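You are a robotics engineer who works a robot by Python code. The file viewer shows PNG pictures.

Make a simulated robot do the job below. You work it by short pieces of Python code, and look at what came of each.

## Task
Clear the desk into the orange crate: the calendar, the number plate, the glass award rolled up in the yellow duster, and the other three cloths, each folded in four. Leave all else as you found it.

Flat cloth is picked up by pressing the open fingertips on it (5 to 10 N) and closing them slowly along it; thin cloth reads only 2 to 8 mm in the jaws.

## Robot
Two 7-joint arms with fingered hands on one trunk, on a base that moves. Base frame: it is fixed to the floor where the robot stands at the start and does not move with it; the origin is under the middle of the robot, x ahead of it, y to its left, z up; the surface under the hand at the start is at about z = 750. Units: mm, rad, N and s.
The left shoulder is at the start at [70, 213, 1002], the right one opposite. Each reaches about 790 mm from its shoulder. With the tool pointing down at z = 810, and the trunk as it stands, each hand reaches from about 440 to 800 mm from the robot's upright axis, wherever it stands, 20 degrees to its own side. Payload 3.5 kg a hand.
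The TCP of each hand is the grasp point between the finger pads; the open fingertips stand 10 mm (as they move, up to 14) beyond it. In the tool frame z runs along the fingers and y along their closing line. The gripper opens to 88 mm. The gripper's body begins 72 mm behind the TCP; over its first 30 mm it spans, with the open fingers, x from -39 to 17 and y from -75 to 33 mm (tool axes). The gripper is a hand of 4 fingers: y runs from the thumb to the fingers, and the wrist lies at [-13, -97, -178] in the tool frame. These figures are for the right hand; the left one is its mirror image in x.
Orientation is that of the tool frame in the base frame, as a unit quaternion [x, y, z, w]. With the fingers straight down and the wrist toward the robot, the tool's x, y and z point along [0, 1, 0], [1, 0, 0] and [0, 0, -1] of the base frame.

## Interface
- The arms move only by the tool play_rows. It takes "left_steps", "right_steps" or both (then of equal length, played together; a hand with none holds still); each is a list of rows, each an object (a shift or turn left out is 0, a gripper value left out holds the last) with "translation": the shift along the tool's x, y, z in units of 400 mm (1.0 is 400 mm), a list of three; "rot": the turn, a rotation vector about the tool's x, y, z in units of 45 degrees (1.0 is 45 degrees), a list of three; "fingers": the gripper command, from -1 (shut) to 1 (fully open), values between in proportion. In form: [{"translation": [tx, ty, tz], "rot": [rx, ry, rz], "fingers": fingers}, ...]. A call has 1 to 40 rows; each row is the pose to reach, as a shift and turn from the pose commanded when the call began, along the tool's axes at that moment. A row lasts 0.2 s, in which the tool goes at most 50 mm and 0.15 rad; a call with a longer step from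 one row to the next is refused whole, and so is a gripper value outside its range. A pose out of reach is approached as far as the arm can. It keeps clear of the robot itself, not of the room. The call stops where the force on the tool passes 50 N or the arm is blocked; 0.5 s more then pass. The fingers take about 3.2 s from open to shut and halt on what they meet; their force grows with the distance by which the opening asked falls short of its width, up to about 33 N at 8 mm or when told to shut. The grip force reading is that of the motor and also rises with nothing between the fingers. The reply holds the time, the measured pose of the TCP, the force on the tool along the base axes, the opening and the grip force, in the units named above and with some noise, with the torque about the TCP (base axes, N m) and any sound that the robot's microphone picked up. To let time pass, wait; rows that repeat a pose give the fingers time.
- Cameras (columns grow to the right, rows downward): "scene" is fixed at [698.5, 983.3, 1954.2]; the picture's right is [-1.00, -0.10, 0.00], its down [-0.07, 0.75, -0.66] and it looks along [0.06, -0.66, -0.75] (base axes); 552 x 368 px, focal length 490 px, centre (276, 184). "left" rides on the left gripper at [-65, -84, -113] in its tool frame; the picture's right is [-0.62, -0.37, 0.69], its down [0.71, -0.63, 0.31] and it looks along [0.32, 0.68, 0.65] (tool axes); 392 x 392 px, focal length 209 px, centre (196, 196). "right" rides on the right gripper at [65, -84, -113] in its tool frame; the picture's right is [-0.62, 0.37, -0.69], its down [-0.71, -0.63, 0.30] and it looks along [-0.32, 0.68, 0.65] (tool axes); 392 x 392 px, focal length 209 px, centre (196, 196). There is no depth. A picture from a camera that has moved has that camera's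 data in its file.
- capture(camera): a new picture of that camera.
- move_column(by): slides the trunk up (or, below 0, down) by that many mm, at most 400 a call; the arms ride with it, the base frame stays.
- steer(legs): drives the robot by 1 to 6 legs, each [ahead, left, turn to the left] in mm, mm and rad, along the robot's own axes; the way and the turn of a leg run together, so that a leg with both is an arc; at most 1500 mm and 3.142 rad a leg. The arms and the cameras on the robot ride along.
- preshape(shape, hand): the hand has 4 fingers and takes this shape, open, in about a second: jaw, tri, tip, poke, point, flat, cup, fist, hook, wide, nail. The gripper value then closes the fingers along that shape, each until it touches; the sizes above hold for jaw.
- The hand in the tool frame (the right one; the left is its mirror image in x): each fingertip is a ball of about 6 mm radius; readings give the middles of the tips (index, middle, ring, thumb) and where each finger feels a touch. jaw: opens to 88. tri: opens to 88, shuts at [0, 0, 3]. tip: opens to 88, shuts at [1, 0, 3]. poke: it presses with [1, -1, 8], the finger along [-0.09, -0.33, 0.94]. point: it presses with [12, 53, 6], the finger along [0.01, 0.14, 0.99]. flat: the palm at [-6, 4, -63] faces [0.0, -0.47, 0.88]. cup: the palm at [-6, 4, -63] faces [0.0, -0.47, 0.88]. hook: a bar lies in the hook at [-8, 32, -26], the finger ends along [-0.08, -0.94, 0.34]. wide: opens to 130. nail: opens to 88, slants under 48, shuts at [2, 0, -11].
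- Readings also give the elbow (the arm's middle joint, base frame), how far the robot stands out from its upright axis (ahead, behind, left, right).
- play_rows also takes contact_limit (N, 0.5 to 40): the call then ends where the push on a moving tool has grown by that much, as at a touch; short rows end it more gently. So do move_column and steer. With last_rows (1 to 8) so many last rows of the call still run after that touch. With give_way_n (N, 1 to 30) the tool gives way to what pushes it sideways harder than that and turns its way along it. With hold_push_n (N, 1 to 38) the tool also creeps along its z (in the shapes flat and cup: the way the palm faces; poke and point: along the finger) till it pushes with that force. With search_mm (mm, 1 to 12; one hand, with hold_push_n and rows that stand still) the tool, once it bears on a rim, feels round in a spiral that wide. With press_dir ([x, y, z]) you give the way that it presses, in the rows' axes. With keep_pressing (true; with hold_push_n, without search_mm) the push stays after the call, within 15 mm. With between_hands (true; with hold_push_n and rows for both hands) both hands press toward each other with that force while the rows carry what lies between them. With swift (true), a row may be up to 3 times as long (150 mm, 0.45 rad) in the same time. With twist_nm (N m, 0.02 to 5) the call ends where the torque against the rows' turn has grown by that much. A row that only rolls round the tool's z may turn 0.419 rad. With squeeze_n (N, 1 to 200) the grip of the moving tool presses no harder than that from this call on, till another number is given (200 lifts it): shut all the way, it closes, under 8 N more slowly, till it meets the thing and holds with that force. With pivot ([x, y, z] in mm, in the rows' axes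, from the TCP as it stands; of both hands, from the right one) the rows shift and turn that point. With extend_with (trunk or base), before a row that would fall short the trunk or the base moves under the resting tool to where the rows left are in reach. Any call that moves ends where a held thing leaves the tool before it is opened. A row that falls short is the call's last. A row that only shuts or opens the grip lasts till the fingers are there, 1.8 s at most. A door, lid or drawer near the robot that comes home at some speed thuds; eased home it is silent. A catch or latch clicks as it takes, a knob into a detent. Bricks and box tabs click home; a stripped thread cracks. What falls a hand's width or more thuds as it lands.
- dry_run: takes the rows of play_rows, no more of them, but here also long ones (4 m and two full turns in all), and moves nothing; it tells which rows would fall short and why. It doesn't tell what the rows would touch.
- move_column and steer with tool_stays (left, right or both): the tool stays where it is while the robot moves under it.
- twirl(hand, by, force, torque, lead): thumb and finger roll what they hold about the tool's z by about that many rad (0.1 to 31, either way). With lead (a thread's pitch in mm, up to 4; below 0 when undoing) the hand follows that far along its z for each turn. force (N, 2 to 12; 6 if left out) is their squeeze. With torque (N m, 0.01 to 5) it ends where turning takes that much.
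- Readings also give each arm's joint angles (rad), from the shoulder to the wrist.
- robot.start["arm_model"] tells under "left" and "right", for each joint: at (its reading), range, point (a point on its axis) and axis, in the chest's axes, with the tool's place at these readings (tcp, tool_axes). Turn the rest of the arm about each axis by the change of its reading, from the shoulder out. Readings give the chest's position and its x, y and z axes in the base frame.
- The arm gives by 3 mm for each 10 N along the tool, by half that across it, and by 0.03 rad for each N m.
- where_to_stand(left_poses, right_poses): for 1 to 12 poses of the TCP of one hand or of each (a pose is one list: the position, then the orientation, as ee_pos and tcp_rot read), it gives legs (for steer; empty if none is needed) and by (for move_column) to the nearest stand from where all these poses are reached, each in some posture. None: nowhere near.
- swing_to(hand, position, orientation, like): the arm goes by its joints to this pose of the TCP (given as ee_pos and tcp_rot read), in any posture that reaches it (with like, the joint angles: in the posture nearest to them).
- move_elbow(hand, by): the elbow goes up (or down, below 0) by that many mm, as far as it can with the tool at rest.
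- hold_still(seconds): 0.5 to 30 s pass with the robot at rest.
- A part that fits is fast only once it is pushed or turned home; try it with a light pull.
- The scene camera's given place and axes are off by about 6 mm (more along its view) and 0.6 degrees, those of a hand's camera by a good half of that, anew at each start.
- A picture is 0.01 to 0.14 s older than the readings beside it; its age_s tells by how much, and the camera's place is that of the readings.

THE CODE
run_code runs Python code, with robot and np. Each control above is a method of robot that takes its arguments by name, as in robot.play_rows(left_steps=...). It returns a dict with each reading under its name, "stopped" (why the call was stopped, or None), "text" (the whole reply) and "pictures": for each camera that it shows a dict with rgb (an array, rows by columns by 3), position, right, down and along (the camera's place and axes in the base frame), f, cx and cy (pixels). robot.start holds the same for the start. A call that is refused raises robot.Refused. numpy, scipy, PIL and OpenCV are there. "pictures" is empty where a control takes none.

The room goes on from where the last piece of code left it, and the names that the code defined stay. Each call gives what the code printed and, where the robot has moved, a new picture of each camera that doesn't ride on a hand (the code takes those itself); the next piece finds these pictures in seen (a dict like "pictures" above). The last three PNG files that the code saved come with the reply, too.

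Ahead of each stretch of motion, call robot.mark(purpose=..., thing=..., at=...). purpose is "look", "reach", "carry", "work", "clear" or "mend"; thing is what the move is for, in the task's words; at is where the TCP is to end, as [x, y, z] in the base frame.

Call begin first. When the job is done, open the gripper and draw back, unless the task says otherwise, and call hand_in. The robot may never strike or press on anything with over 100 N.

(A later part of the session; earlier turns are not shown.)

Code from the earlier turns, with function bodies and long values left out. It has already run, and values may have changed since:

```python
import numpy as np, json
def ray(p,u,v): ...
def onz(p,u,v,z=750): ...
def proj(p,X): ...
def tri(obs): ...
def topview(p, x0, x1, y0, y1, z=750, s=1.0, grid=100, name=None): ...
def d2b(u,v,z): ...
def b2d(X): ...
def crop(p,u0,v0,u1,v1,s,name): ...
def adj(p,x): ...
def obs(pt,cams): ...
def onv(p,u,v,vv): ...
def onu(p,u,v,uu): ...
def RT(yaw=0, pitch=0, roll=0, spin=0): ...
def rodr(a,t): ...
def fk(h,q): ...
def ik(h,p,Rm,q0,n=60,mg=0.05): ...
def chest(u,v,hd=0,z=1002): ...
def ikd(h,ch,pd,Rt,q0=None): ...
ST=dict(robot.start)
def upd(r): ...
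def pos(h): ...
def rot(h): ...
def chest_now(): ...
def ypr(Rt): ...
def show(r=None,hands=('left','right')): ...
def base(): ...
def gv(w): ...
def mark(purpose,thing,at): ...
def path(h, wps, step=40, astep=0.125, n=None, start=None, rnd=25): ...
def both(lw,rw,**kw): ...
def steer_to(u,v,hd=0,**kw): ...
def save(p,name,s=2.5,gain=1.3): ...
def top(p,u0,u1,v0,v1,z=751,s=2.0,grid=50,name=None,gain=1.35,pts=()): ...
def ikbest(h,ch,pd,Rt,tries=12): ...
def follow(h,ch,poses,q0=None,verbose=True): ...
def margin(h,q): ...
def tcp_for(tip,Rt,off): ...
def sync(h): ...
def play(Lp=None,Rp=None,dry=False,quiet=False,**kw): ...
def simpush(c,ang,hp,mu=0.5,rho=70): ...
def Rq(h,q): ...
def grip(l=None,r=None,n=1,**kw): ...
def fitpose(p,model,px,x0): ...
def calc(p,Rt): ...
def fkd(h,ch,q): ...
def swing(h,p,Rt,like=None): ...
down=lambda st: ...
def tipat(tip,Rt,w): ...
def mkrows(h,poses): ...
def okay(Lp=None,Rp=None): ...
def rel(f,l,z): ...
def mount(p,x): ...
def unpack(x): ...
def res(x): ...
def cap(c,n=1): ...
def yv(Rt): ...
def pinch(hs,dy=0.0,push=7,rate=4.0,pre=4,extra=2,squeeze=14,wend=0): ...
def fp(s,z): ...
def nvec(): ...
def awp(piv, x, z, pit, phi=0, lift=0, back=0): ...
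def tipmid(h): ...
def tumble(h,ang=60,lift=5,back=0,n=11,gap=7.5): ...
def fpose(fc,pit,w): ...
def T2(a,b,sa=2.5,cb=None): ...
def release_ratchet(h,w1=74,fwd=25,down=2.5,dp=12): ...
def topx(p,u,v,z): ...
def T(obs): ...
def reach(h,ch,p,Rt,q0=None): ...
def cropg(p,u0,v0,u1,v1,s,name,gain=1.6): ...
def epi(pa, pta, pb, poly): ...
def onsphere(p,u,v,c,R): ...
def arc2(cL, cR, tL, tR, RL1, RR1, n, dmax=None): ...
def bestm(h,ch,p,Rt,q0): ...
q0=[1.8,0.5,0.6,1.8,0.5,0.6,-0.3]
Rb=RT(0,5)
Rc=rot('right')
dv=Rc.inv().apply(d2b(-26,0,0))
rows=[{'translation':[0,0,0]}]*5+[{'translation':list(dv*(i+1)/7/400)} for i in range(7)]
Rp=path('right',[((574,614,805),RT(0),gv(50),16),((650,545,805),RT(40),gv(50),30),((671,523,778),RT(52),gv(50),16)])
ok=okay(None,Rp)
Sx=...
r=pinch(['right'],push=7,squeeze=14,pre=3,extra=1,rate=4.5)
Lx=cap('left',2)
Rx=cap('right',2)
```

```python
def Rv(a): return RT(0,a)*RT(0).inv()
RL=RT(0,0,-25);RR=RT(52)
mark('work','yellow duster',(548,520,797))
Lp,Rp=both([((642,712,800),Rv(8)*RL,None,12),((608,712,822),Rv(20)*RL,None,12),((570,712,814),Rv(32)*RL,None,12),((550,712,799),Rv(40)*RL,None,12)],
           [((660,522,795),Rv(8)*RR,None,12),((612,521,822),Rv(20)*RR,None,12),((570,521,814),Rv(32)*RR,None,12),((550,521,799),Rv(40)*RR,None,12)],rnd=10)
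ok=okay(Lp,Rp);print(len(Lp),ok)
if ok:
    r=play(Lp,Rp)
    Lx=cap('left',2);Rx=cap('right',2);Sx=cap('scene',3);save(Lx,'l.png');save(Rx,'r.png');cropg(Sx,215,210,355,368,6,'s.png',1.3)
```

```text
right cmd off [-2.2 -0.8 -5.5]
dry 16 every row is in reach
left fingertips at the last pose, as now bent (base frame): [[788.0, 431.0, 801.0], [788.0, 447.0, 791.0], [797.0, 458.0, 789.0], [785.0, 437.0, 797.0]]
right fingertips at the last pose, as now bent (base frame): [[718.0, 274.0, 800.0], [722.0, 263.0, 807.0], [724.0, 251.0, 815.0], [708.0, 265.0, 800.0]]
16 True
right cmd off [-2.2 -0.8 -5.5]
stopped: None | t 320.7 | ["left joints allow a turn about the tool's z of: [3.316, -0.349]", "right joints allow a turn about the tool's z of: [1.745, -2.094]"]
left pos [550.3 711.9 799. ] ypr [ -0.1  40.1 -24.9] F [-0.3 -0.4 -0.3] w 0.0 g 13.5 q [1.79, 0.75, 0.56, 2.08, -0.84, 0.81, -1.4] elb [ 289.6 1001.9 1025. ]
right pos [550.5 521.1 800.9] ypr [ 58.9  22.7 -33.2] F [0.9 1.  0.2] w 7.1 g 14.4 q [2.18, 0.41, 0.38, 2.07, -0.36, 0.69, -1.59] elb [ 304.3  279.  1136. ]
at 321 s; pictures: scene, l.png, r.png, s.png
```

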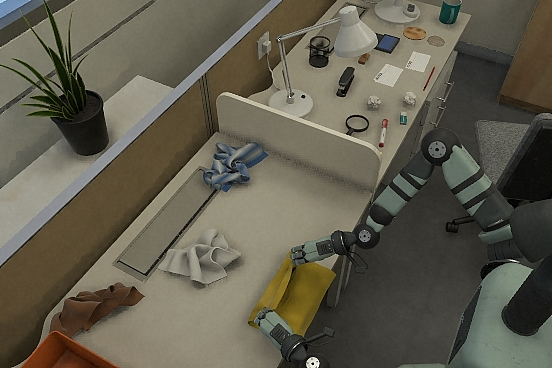

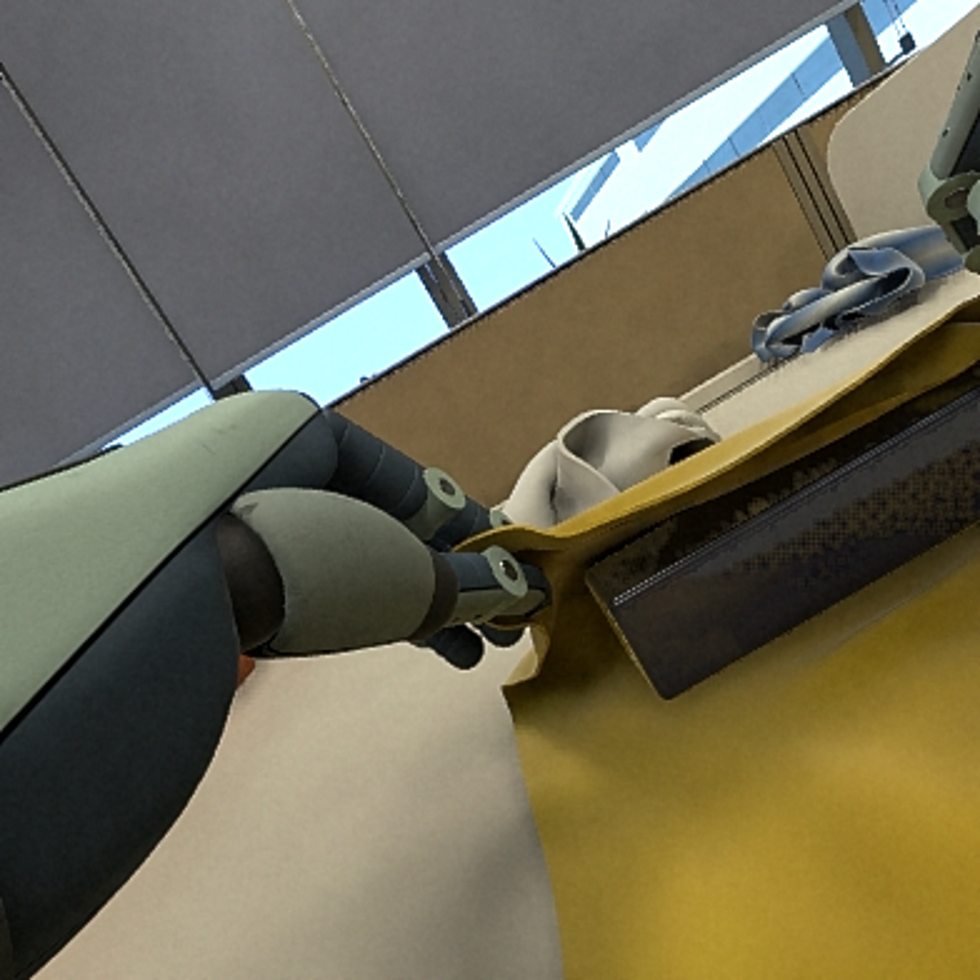

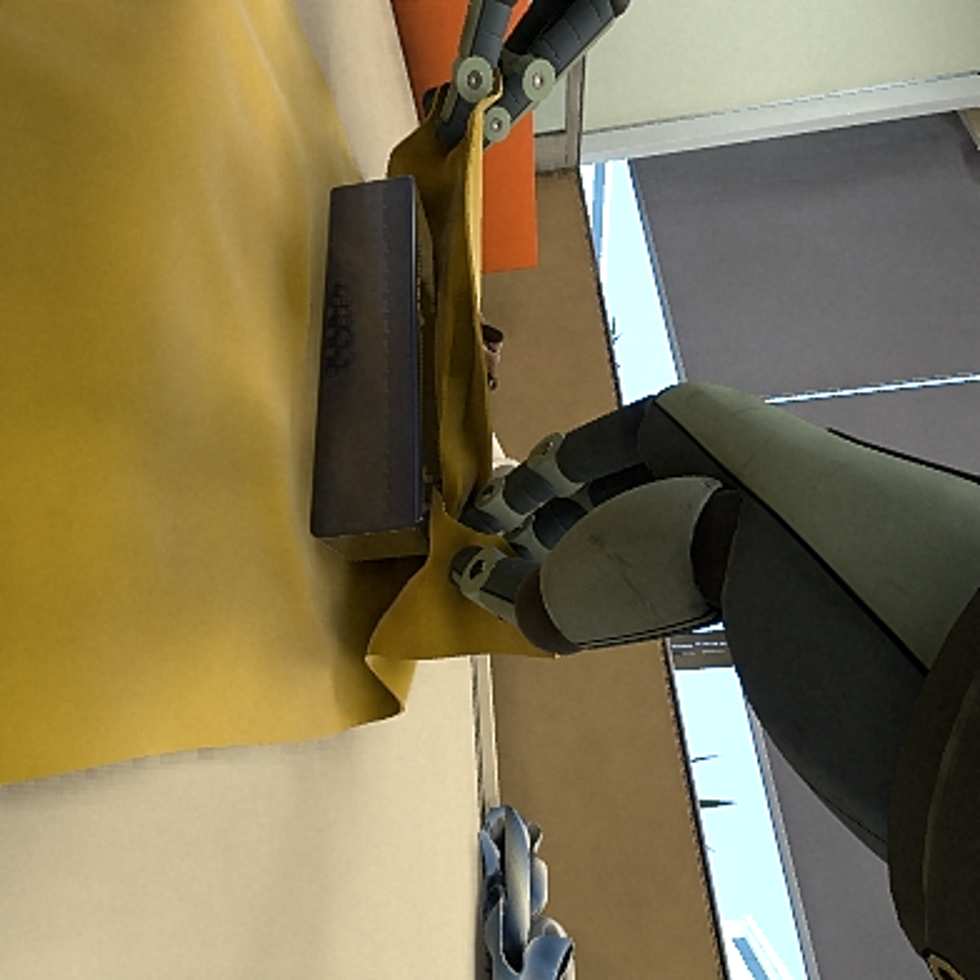

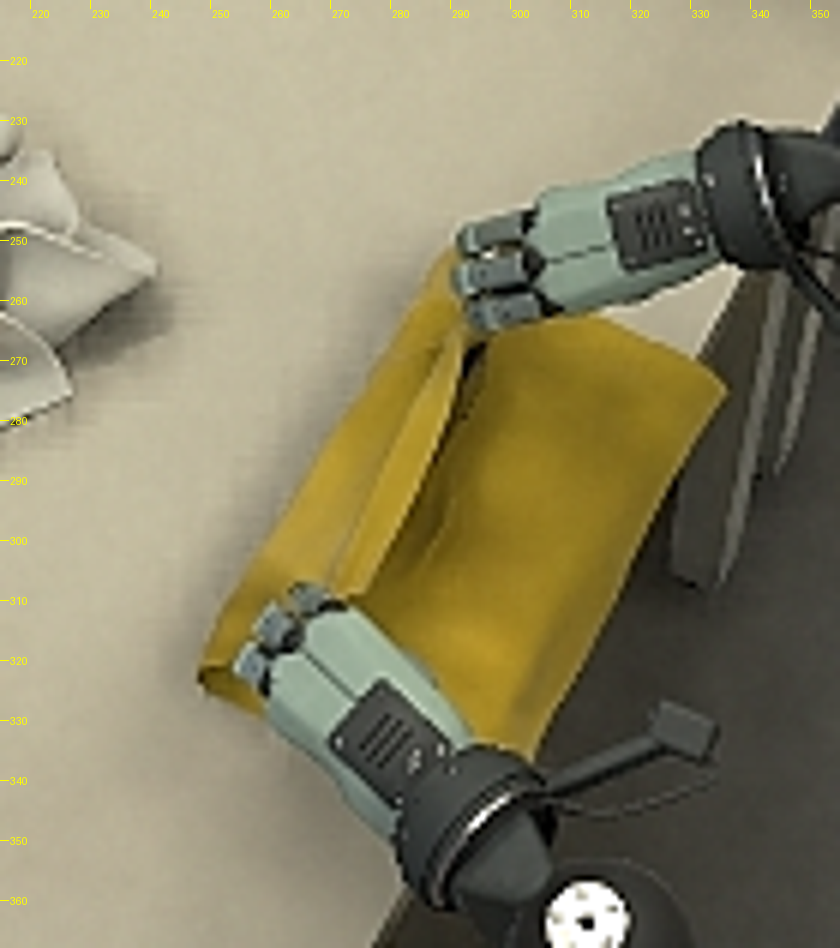

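```python
Lp,Rp=both([((538,712,788),Rv(42)*RL,None,6),((533,712,777),Rv(42)*RL,None,6)],[((537,519,788),Rv(42)*RR,None,6),((532,519,774),Rv(42)*RR,None,6)],rnd=5)
ok=okay(Lp,Rp);print(len(Lp),ok)
if ok:
    r=play(Lp,Rp,contact_limit=2.5)
    Lx=cap('left',2);Rx=cap('right',2);Sx=cap('scene',3);save(Lx,'l.png');save(Rx,'r.png');cropg(Sx,215,210,355,368,6,'s.png',1.3)
```

```text
dry 8 every row is in reach
left fingertips at the last pose, as now bent (base frame): [[772.0, 438.0, 781.0], [773.0, 454.0, 771.0], [782.0, 464.0, 769.0], [769.0, 444.0, 776.0]]
right fingertips at the last pose, as now bent (base frame): [[701.0, 280.0, 773.0], [702.0, 267.0, 780.0], [704.0, 255.0, 788.0], [692.0, 271.0, 774.0]]
8 True
stopped: stopped in row 5 (right hand): the force on the tool changed by as much as was asked; the commanded pose now lies on the row's line, as far along as the tool got | t 322.1 | ["left joints allow a turn about the tool's z of: [3.142, -0.524]", "right joints allow a turn about the tool's z of: [1.745, -1.92]", "stopped in row 5 (right hand): the force on the tool changed by as much as was asked; the commanded pose now lies on the row's line, as far along as the tool got"]
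left pos [542.2 711.6 792.8] ypr [ -0.1  41.3 -25. ] F [-0.2 -0.4 -0.1] w 0.0 g 13.7 q [1.74, 0.74, 0.56, 2.09, -0.96, 0.8, -1.51] elb [ 292.1 1000.8 1013. ]
right pos [541.1 519.6 794.4] ypr [ 59.5  24.  -35.2] F [0.6 1.  1.2] w 7.1 g 14.6 q [2.14, 0.42, 0.36, 2.11, -0.48, 0.76, -1.72] elb [ 308.4  274.4 1123.9]
at 322 s; pictures: scene, l.png, r.png, s.png
```

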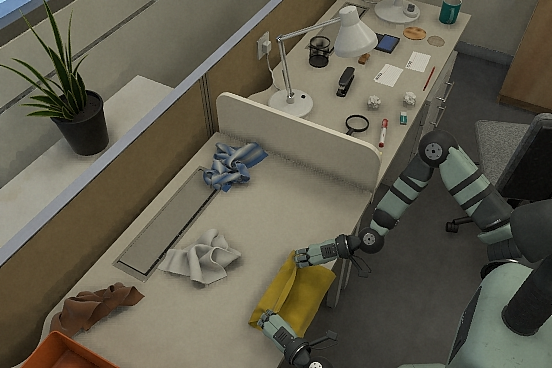

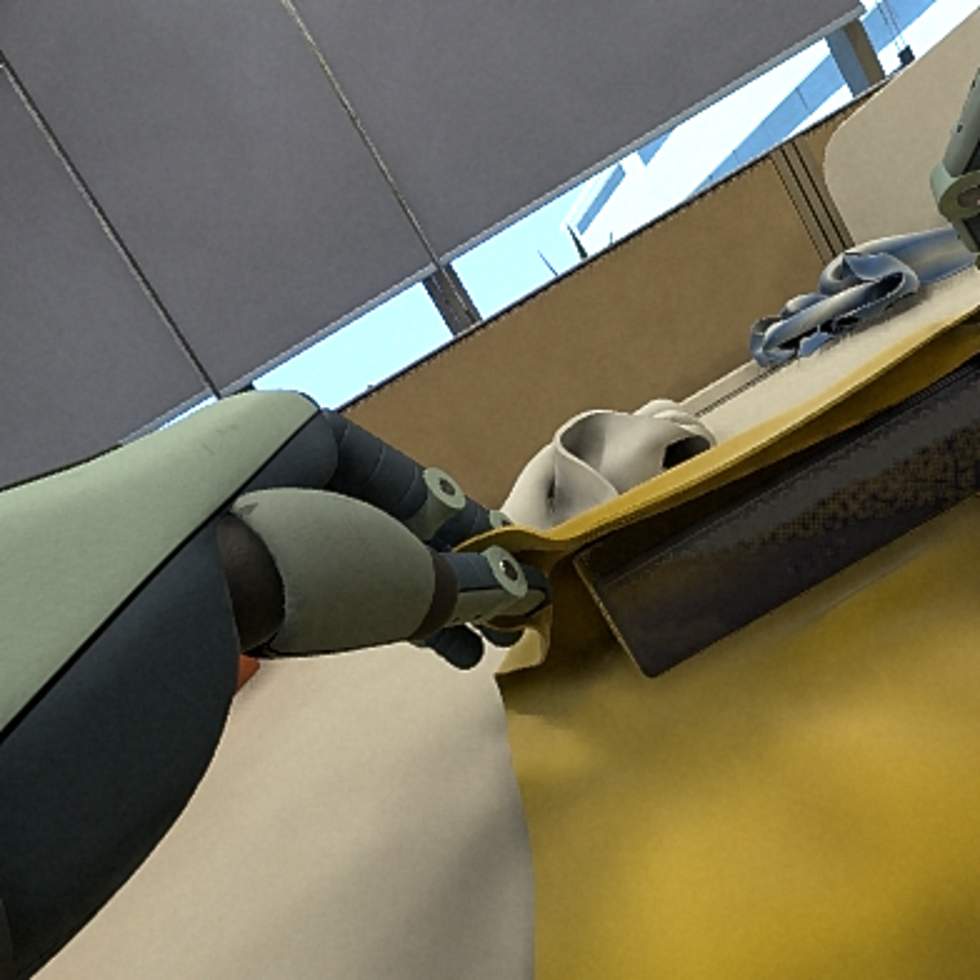

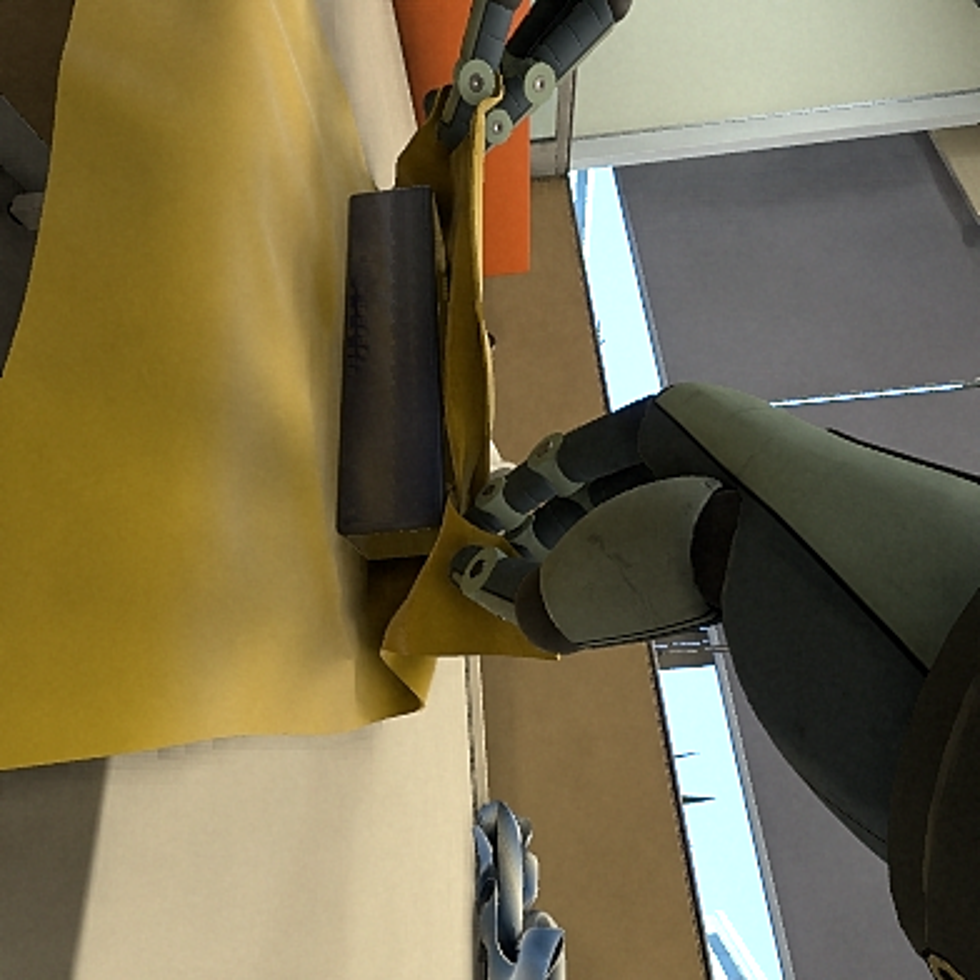

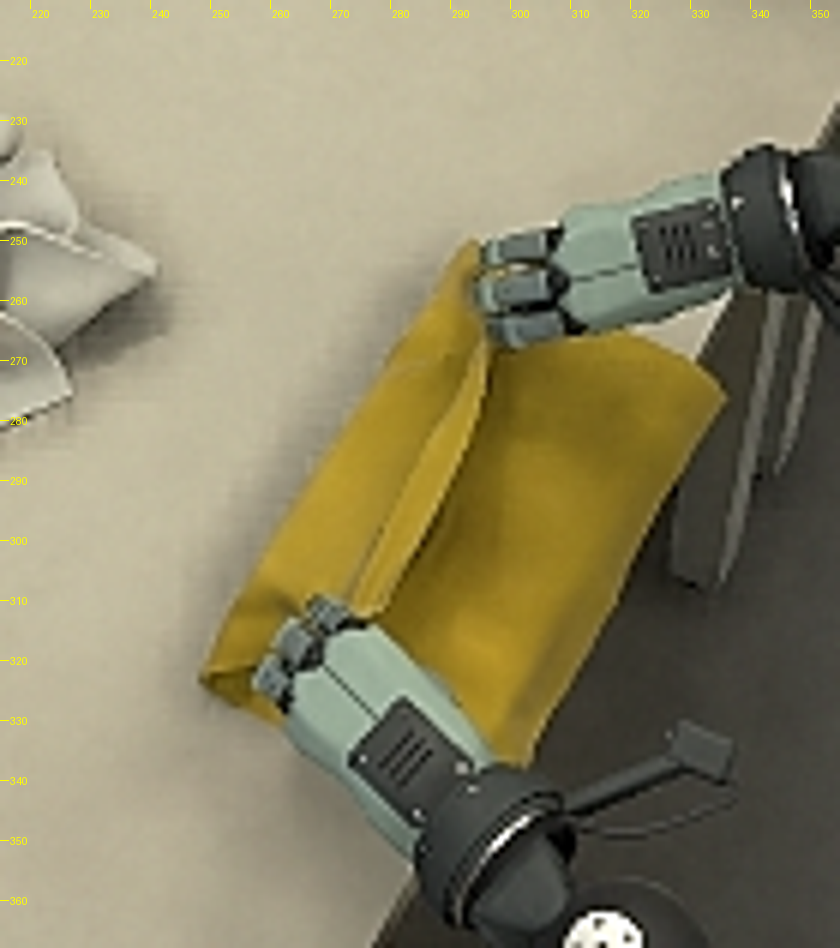

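```python
RL2=rot('left');RR2=rot('right')
Lp,Rp=both([((532,712,786),RL2,None,5)],[((532,517,789),RR2,None,5)])
r=play(Lp,Rp,quiet=True);show(r)
mark('clear','yellow duster',(470,495,790))
pl=pos('left');pr=pos('right')
Lq,Rq=both([((500,728,782),RL2,gv(26),12),((465,735,792),RL2,gv(30),14)],[((500,503,785),RR2,gv(28),12),((465,492,795),RR2,gv(30),14)])
Lp=[(pl,RL2,gv(24))]*3+[(p,R_,gv(26)) for p,R_,g in Lq];Rp=[(pr,RR2,gv(26))]*3+[(p,R_,gv(28)) for p,R_,g in Rq]
ok=okay(Lp,Rp);print(len(Lp),ok)
if ok:
    r=play(Lp,Rp)
    Lx=cap('left',2);Rx=cap('right',2);Sx=cap('scene',3);save(Lx,'l.png');save(Rx,'r.png');cropg(Sx,215,210,355,368,6,'s.png',1.3)
```

```text
stopped: None | t 324.0 | ["left joints allow a turn about the tool's z of: [3.142, -0.698]", "right joints allow a turn about the tool's z of: [1.571, -1.92]"]
left pos [531.7 711.9 786.8] ypr [ -0.1  41.4 -24.9] F [-0.1 -1.6 -0.1] w 0.0 g 13.8 q [1.7, 0.75, 0.55, 2.11, -1.04, 0.8, -1.59] elb [ 292.1 1000.8 1003.8]
right pos [531.1 517.  790.3] ypr [ 59.9  24.4 -35.4] F [1.1 1.1 2.7] w 7.1 g 14.1 q [2.12, 0.44, 0.34, 2.14, -0.55, 0.78, -1.79] elb [ 309.5  269.3 1117.9]
dry 11 every row is in reach
left fingertips at the last pose, as now bent (base frame): [[719.0, 485.0, 795.0], [719.0, 501.0, 785.0], [728.0, 512.0, 783.0], [715.0, 491.0, 790.0]]
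right fingertips at the last pose, as now bent (base frame): [[629.0, 281.0, 794.0], [630.0, 268.0, 802.0], [632.0, 256.0, 810.0], [620.0, 273.0, 796.0]]
11 True
stopped: None | t 327.0 | ["left joints allow a turn about the tool's z of: [2.967, -0.349]", "right joints allow a turn about the tool's z of: [0.349, -2.094]"]
left pos [465.4 735.3 791.8] ypr [  0.2  41.5 -25.4] F [-0.2 -0.4  0.1] w 24.6 g 0.1 q [1.53, 0.95, 0.59, 2.36, -1.25, 0.68, -2.0] elb [ 247.9 1041.8  969.1]
right pos [464.8 491.8 795.6] ypr [ 59.4  24.1 -35.1] F [0.6 0.8 0. ] w 28.1 g 0.0 q [2.11, 0.6, 0.24, 2.4, -0.82, 0.83, -2.2] elb [ 290.   225.2 1104.2]
at 327 s; pictures: scene, l.png, r.png, s.png
```

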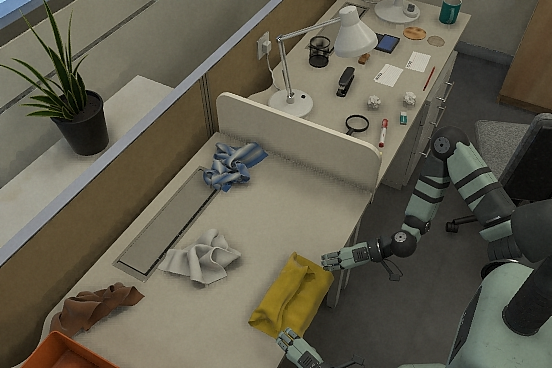

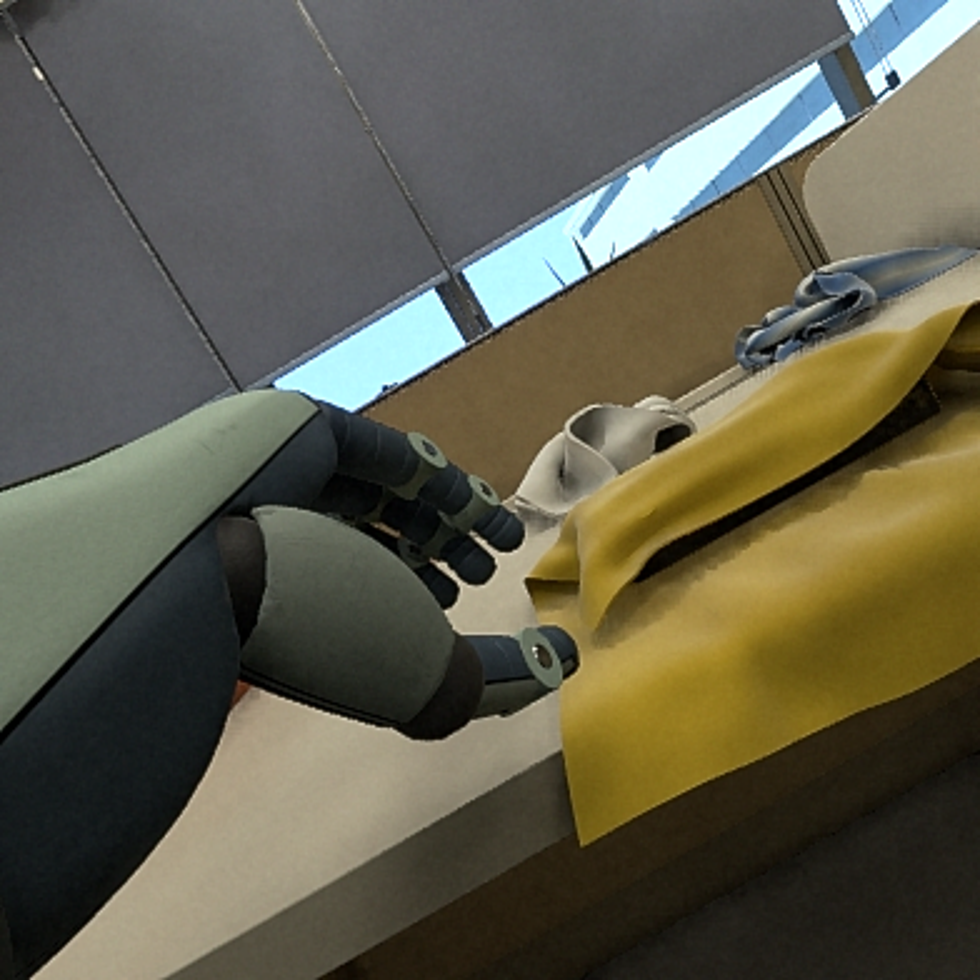

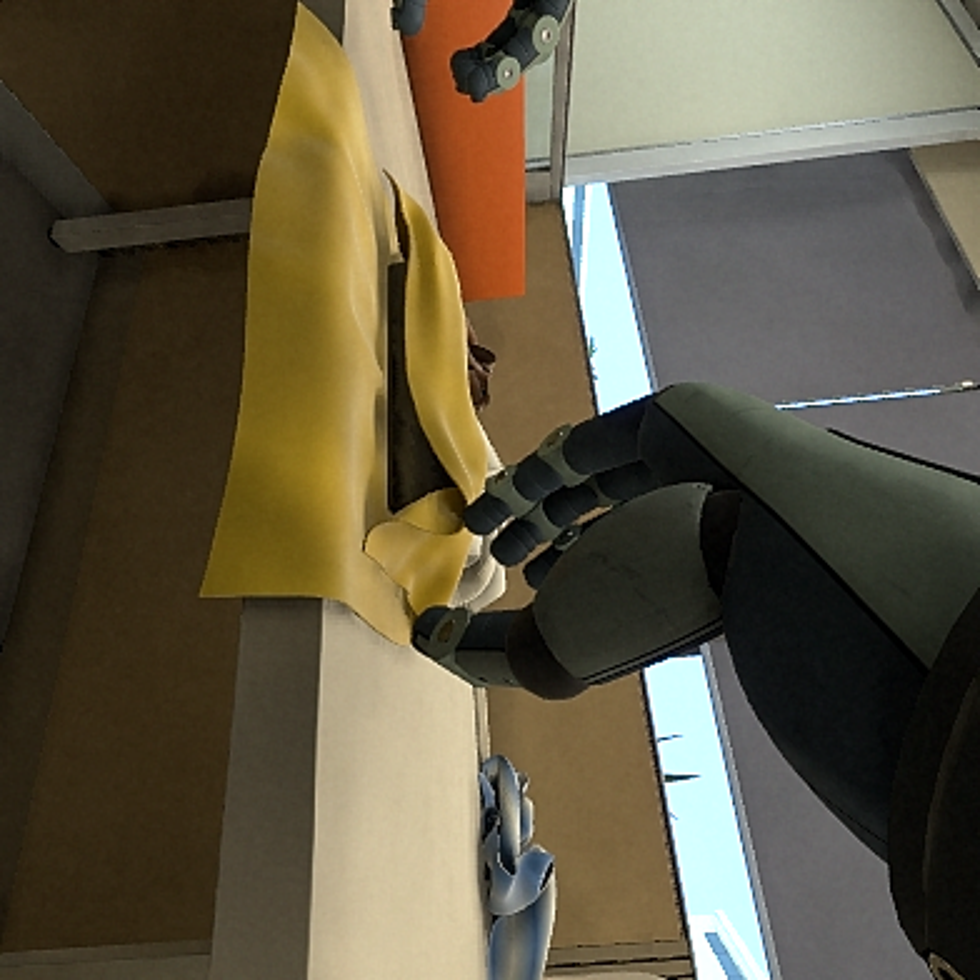

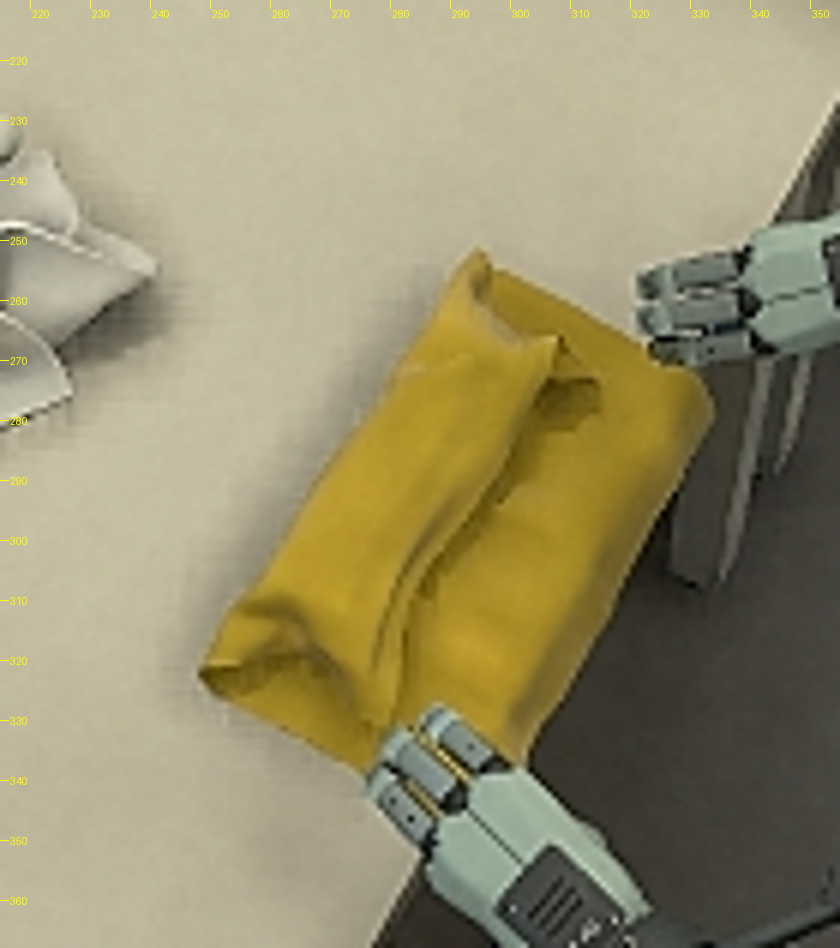

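```python
CL_=T([(Lx,232.5,338.5),(Rx,120,1)])
print(b2d(onz(Lx,225,298,749)),b2d(onz(Rx,129,240,749)))
def onvv(p,u,v,vv):
    o,d=ray(p,u,v);o=b2d(o);d=b2d(d*1000)/1000;return o+d*(vv-o[1])/d[1]
e=b2d(onz(Rx,129,240,749));print('right corner',onvv(Rx,80,239,e[1]+3),T([(Rx,80,239),(Sx,333.5,279)]))
for a in [(270,320),(330,289),(392,263)]: epi(Lx,a,Rx,[(120,1),(112,35),(103,70),(99,120),(95,165),(88,205),(80,239)])
top(Sx,400,700,420,800,z=751,s=2.6,name='s.png')
```

```text
[450.  752.3 735.2] [[-3.6, -10.5], [-5.5, -4.2]]
[459.2 745.3 749. ] [470.5 491.  749. ]
[451.8 490.7 722.9] [[1.4, 1.5], [0.1, 0.5]]
right corner [462.8 494.  714.9] [451.8 490.7 722.9]
[504.3 725.5 689.3] err 16.7 [103.2  69.1]
[464.6 676.7 716. ] err 13.9 [104.4  64.6]
[444.  642.  727.2] err 15.9 [103.  70.]
at 327 s; pictures: s.png
```

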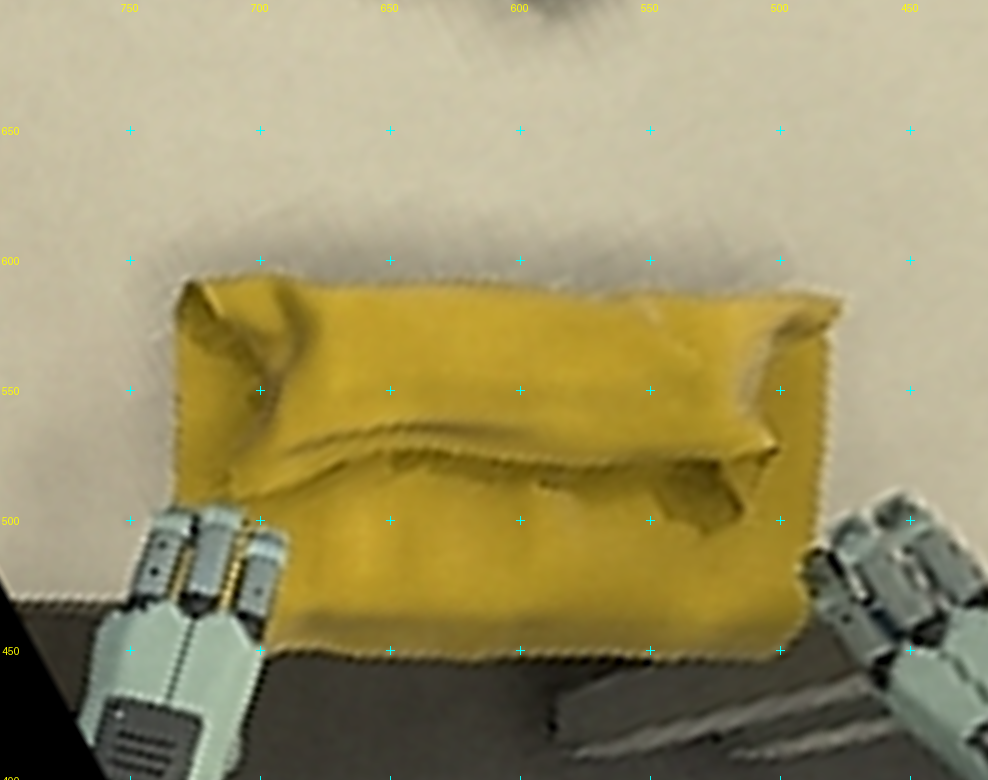

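```python
for bu in (-130,-90,-50):
  for cz in (860,920,980):
    ch=chest(bu,610,0,cz);out=[]
    for yw,pt in ((-20,60),(-30,70)):
      q=q0
      for p,Rt in [((425,725,715),RT(yw,pt)),((450,722,715),RT(yw,pt)),((445,722,750),RT(yw,pt)),((520,720,830),RT(yw,20)),((600,715,790),RT(yw,-15))]:
        m,q=bestm('left',ch,p,Rt,q);out.append('%.2f'%m)
      out.append('|')
    print(bu,cz,' '.join(out))
```

```text
-130 860 0.08 0.18 0.26 0.61 -0.42 | 0.05 0.11 0.16 0.57 -0.45 |
-130 920 -0.24 -0.17 -0.16 0.48 -0.33 | 0.07 0.12 0.16 0.77 -0.38 |
-130 980 -0.27 -0.16 -0.19 0.47 -0.30 | 0.05 0.11 0.13 0.95 -0.36 |
-90 860 0.09 0.06 0.05 -0.73 -0.45 | 0.06 0.11 0.17 0.53 -0.12 |
-90 920 0.05 0.05 0.05 0.12 0.17 | 0.06 0.11 0.15 0.76 -0.02 |
-90 980 0.07 0.07 0.05 0.09 0.24 | 0.05 0.10 0.13 0.76 0.16 |
-50 860 0.05 0.05 0.05 -0.64 0.28 | 0.06 0.10 0.16 0.49 0.35 |
-50 920 -0.05 0.05 0.05 -0.56 0.25 | 0.05 0.10 0.14 0.59 0.40 |
-50 980 -0.09 -0.02 -0.02 0.11 0.21 | -0.29 -0.23 -0.22 -0.51 -0.27 |
at 327 s; pictures: none, as the robot has not moved
```

```python
mark('reach','glass award',(562,612,768))
Lp,Rp=both([((450,790,850),RT(-50,10),gv(50)),((430,800,850),RT(-85),gv(50))],[((452,540,850),RT(20,10),gv(74)),((452,612,845),RT(0),gv(74))])
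ok=okay(Lp,Rp);print(len(Lp),ok)
if ok:
    r=play(Lp,Rp)
    r=steer_to(107,610,0)
    Lx=cap('left',2);Rx=cap('right',2);Sx=cap('scene',3)
    ft=[b2d(np.array(ST['right_ee_pos'])+rot('right').apply(q)) for q in ST['right_fingertips']];print(np.round(ft))
    top(Rx,440,660,460,760,z=780,s=3.3,grid=20,name='r.png',pts=[(p[0],p[1]) for p in ft]);save(Lx,'l.png');top(Sx,400,700,420,800,z=786,s=2.6,name='s.png')
```

```text
dry 15 every row is in reach
left fingertips at the last pose, as now bent (base frame): [[697.0, 551.0, 847.0], [711.0, 547.0, 847.0], [724.0, 543.0, 850.0], [714.0, 586.0, 847.0]]
right fingertips at the last pose, as now bent (base frame): [[676.0, 384.0, 840.0], [671.0, 371.0, 841.0], [665.0, 358.0, 844.0], [637.0, 395.0, 842.0]]
15 True
stopped: None | t 330.5 | ["left joints allow a turn about the tool's z of: [1.92, -2.269]", "right joints allow a turn about the tool's z of: [0.175, -3.84]"]
left pos [430.  799.7 849.9] ypr [-84.9  -0.1  -0. ] F [-0.  -0.4 -0.5] w 49.3 g 0.0 q [2.62, 0.7, 0.24, 1.95, 0.1, -0.73, -1.67] elb [ 202.2  995.1 1188. ]
right pos [452.  613.  844.4] ypr [ 0.2 -0.   0. ] F [ 0.5  1.1 -0.2] w 74.3 g 0.1 q [2.61, -0.18, 0.8, 2.01, 0.66, -0.04, 0.48] elb [ 227.   460.3 1236.9]
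stopped: None | t 332.2 | []
left pos [545.4 810.1 849.3] ypr [-84.9  -0.1   0.2] F [-0.  -0.2 -0.6] w 49.3 g 0.1 q [2.62, 0.69, 0.24, 1.95, 0.1, -0.73, -1.68] elb [ 316.6 1004.6 1188.1]
right pos [567.6 623.8 842.9] ypr [-0.  -0.2 -0.1] F [ 0.6  0.7 -0.1] w 74.3 g 0.1 q [2.6, -0.19, 0.8, 2.0, 0.66, -0.04, 0.48] elb [ 342.3  471.  1236.2]
chest [ 111.6  610.3 1000.6] hd -0.0 [339.5, 518.4, -0.404] [-564.0, 276.0]
[[611. 629. 839.]
 [611. 614. 840.]
 [612. 601. 842.]
 [523. 623. 841.]]
at 332 s; pictures: scene, r.png, l.png, s.png
```

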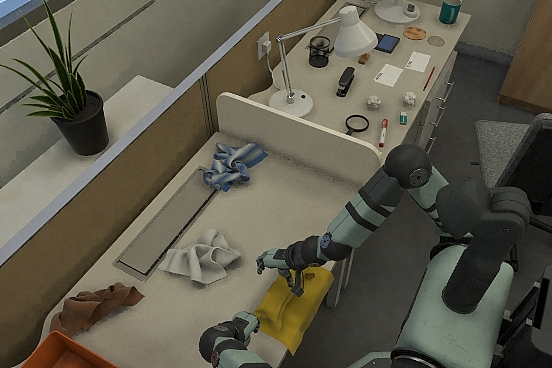

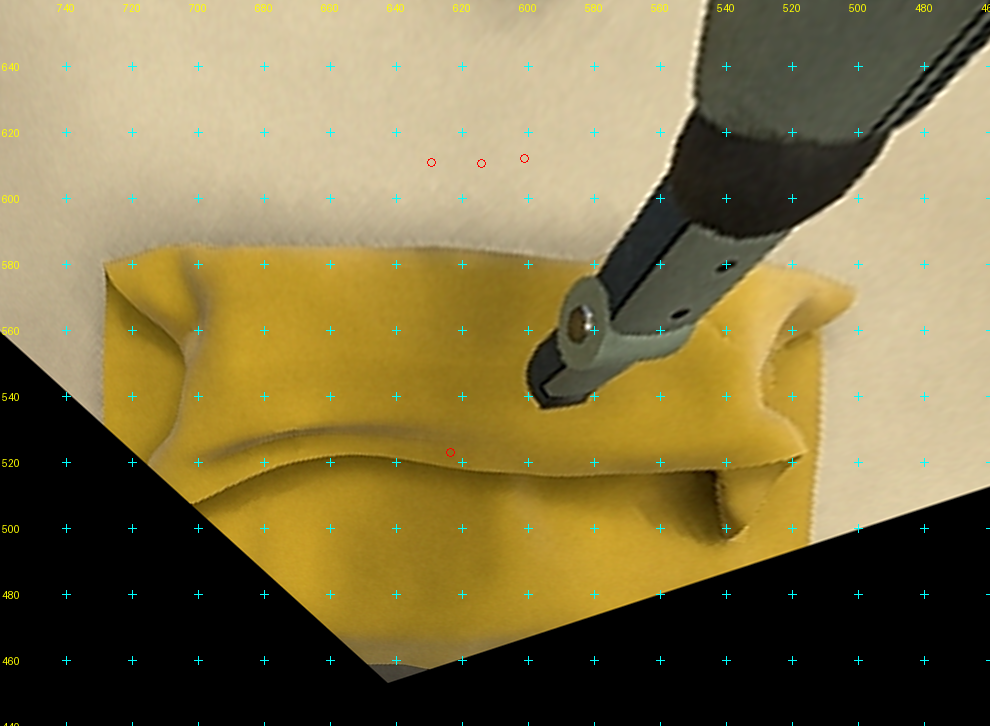

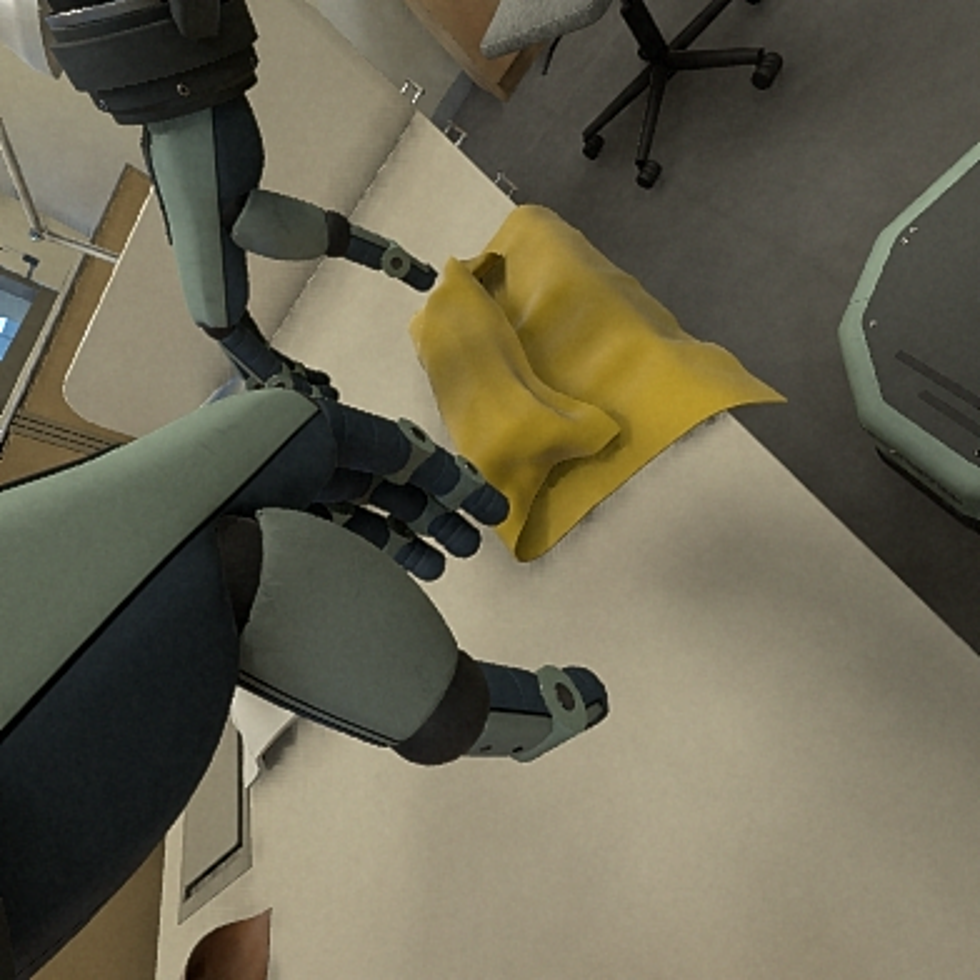

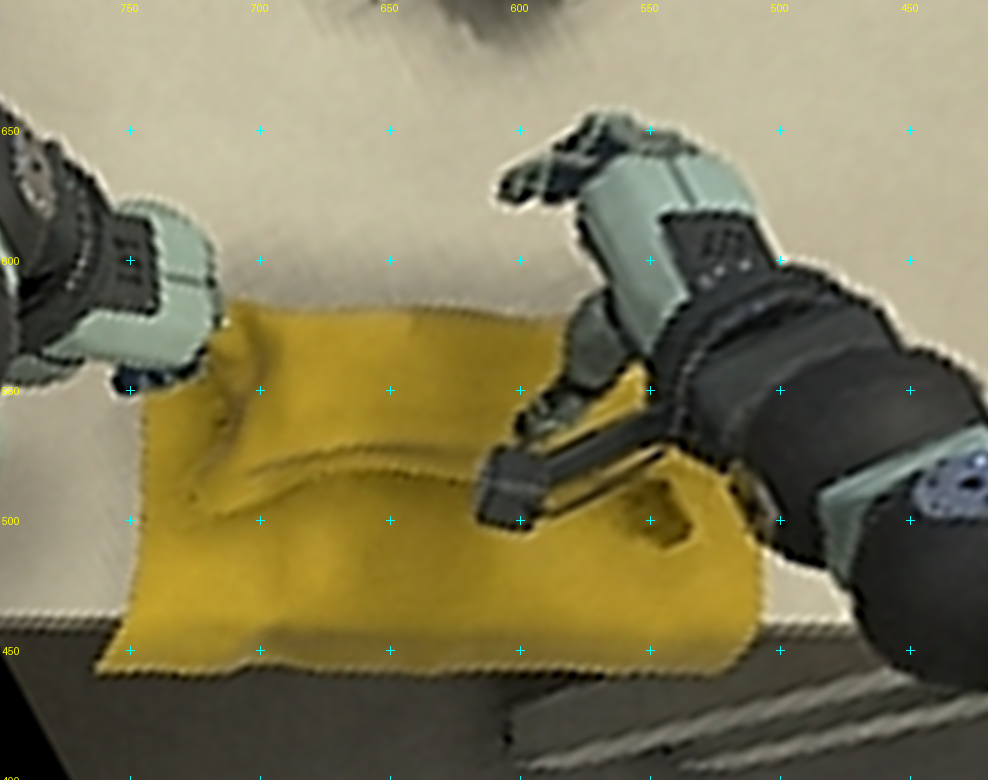

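```python
Rp=path('right',[((562,615,805),RT(0),gv(58),20),((562,615,767),RT(0),gv(58),10)])
r=play(None,Rp)
r=grip(r=-1,n=1,squeeze_n=18)
Rx=cap('right',1);save(Rx,'r0.png')
mark('work','yellow duster',(622,615,768))
r=play(None,path('right',[((622,615,768),RT(0),None)],step=10))
Lx=cap('left',2);Rx=cap('right',2);save(Lx,'l.png');save(Rx,'r.png')
```

```text
stopped: None | t 334.8 | ["right joints allow a turn about the tool's z of: [0.175, -3.491]"]
right pos [562.1 615.2 766.7] ypr [-0.  -0.1 -0.1] F [0.6 0.7 0. ] w 58.4 g 0.1 q [2.35, -0.2, 0.79, 2.02, 0.78, 0.2, 0.51] elb [ 396.1  474.6 1185. ]
stopped: None | t 338.0 | ["right joints allow a turn about the tool's z of: [0.175, -3.491]"]
right pos [562. 615. 767.] ypr [-0.1 -0.2 -0.1] F [0.9 1.  0.8] w 26.3 g 18.2 q [2.35, -0.2, 0.79, 2.02, 0.78, 0.2, 0.51] elb [ 396.2  474.5 1186.3]
[[7.0, 9.8, 5.4], [-9.1, 7.0, 5.9], [-23.4, 4.6, -0.2], [2.7, -38.4, 2.1]] [[8.3, 6.9, 3.7], [-8.3, 2.9, 4.7], None, [0.4, -31.6, 1.7]] [-0.06, 0.09, -0.08]
stopped: None | t 340.0 | ["right joints allow a turn about the tool's z of: [0.349, -3.316]"]
right pos [622.4 615.3 767.3] ypr [-0.   0.2  0.1] F [ 0.6  0.7 -0.7] w 25.8 g 17.7 q [2.27, -0.18, 0.7, 1.8, 0.7, 0.13, 0.33] elb [ 411.2  466.8 1169.1]
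at 340 s; pictures: scene, r0.png, l.png, r.png
```

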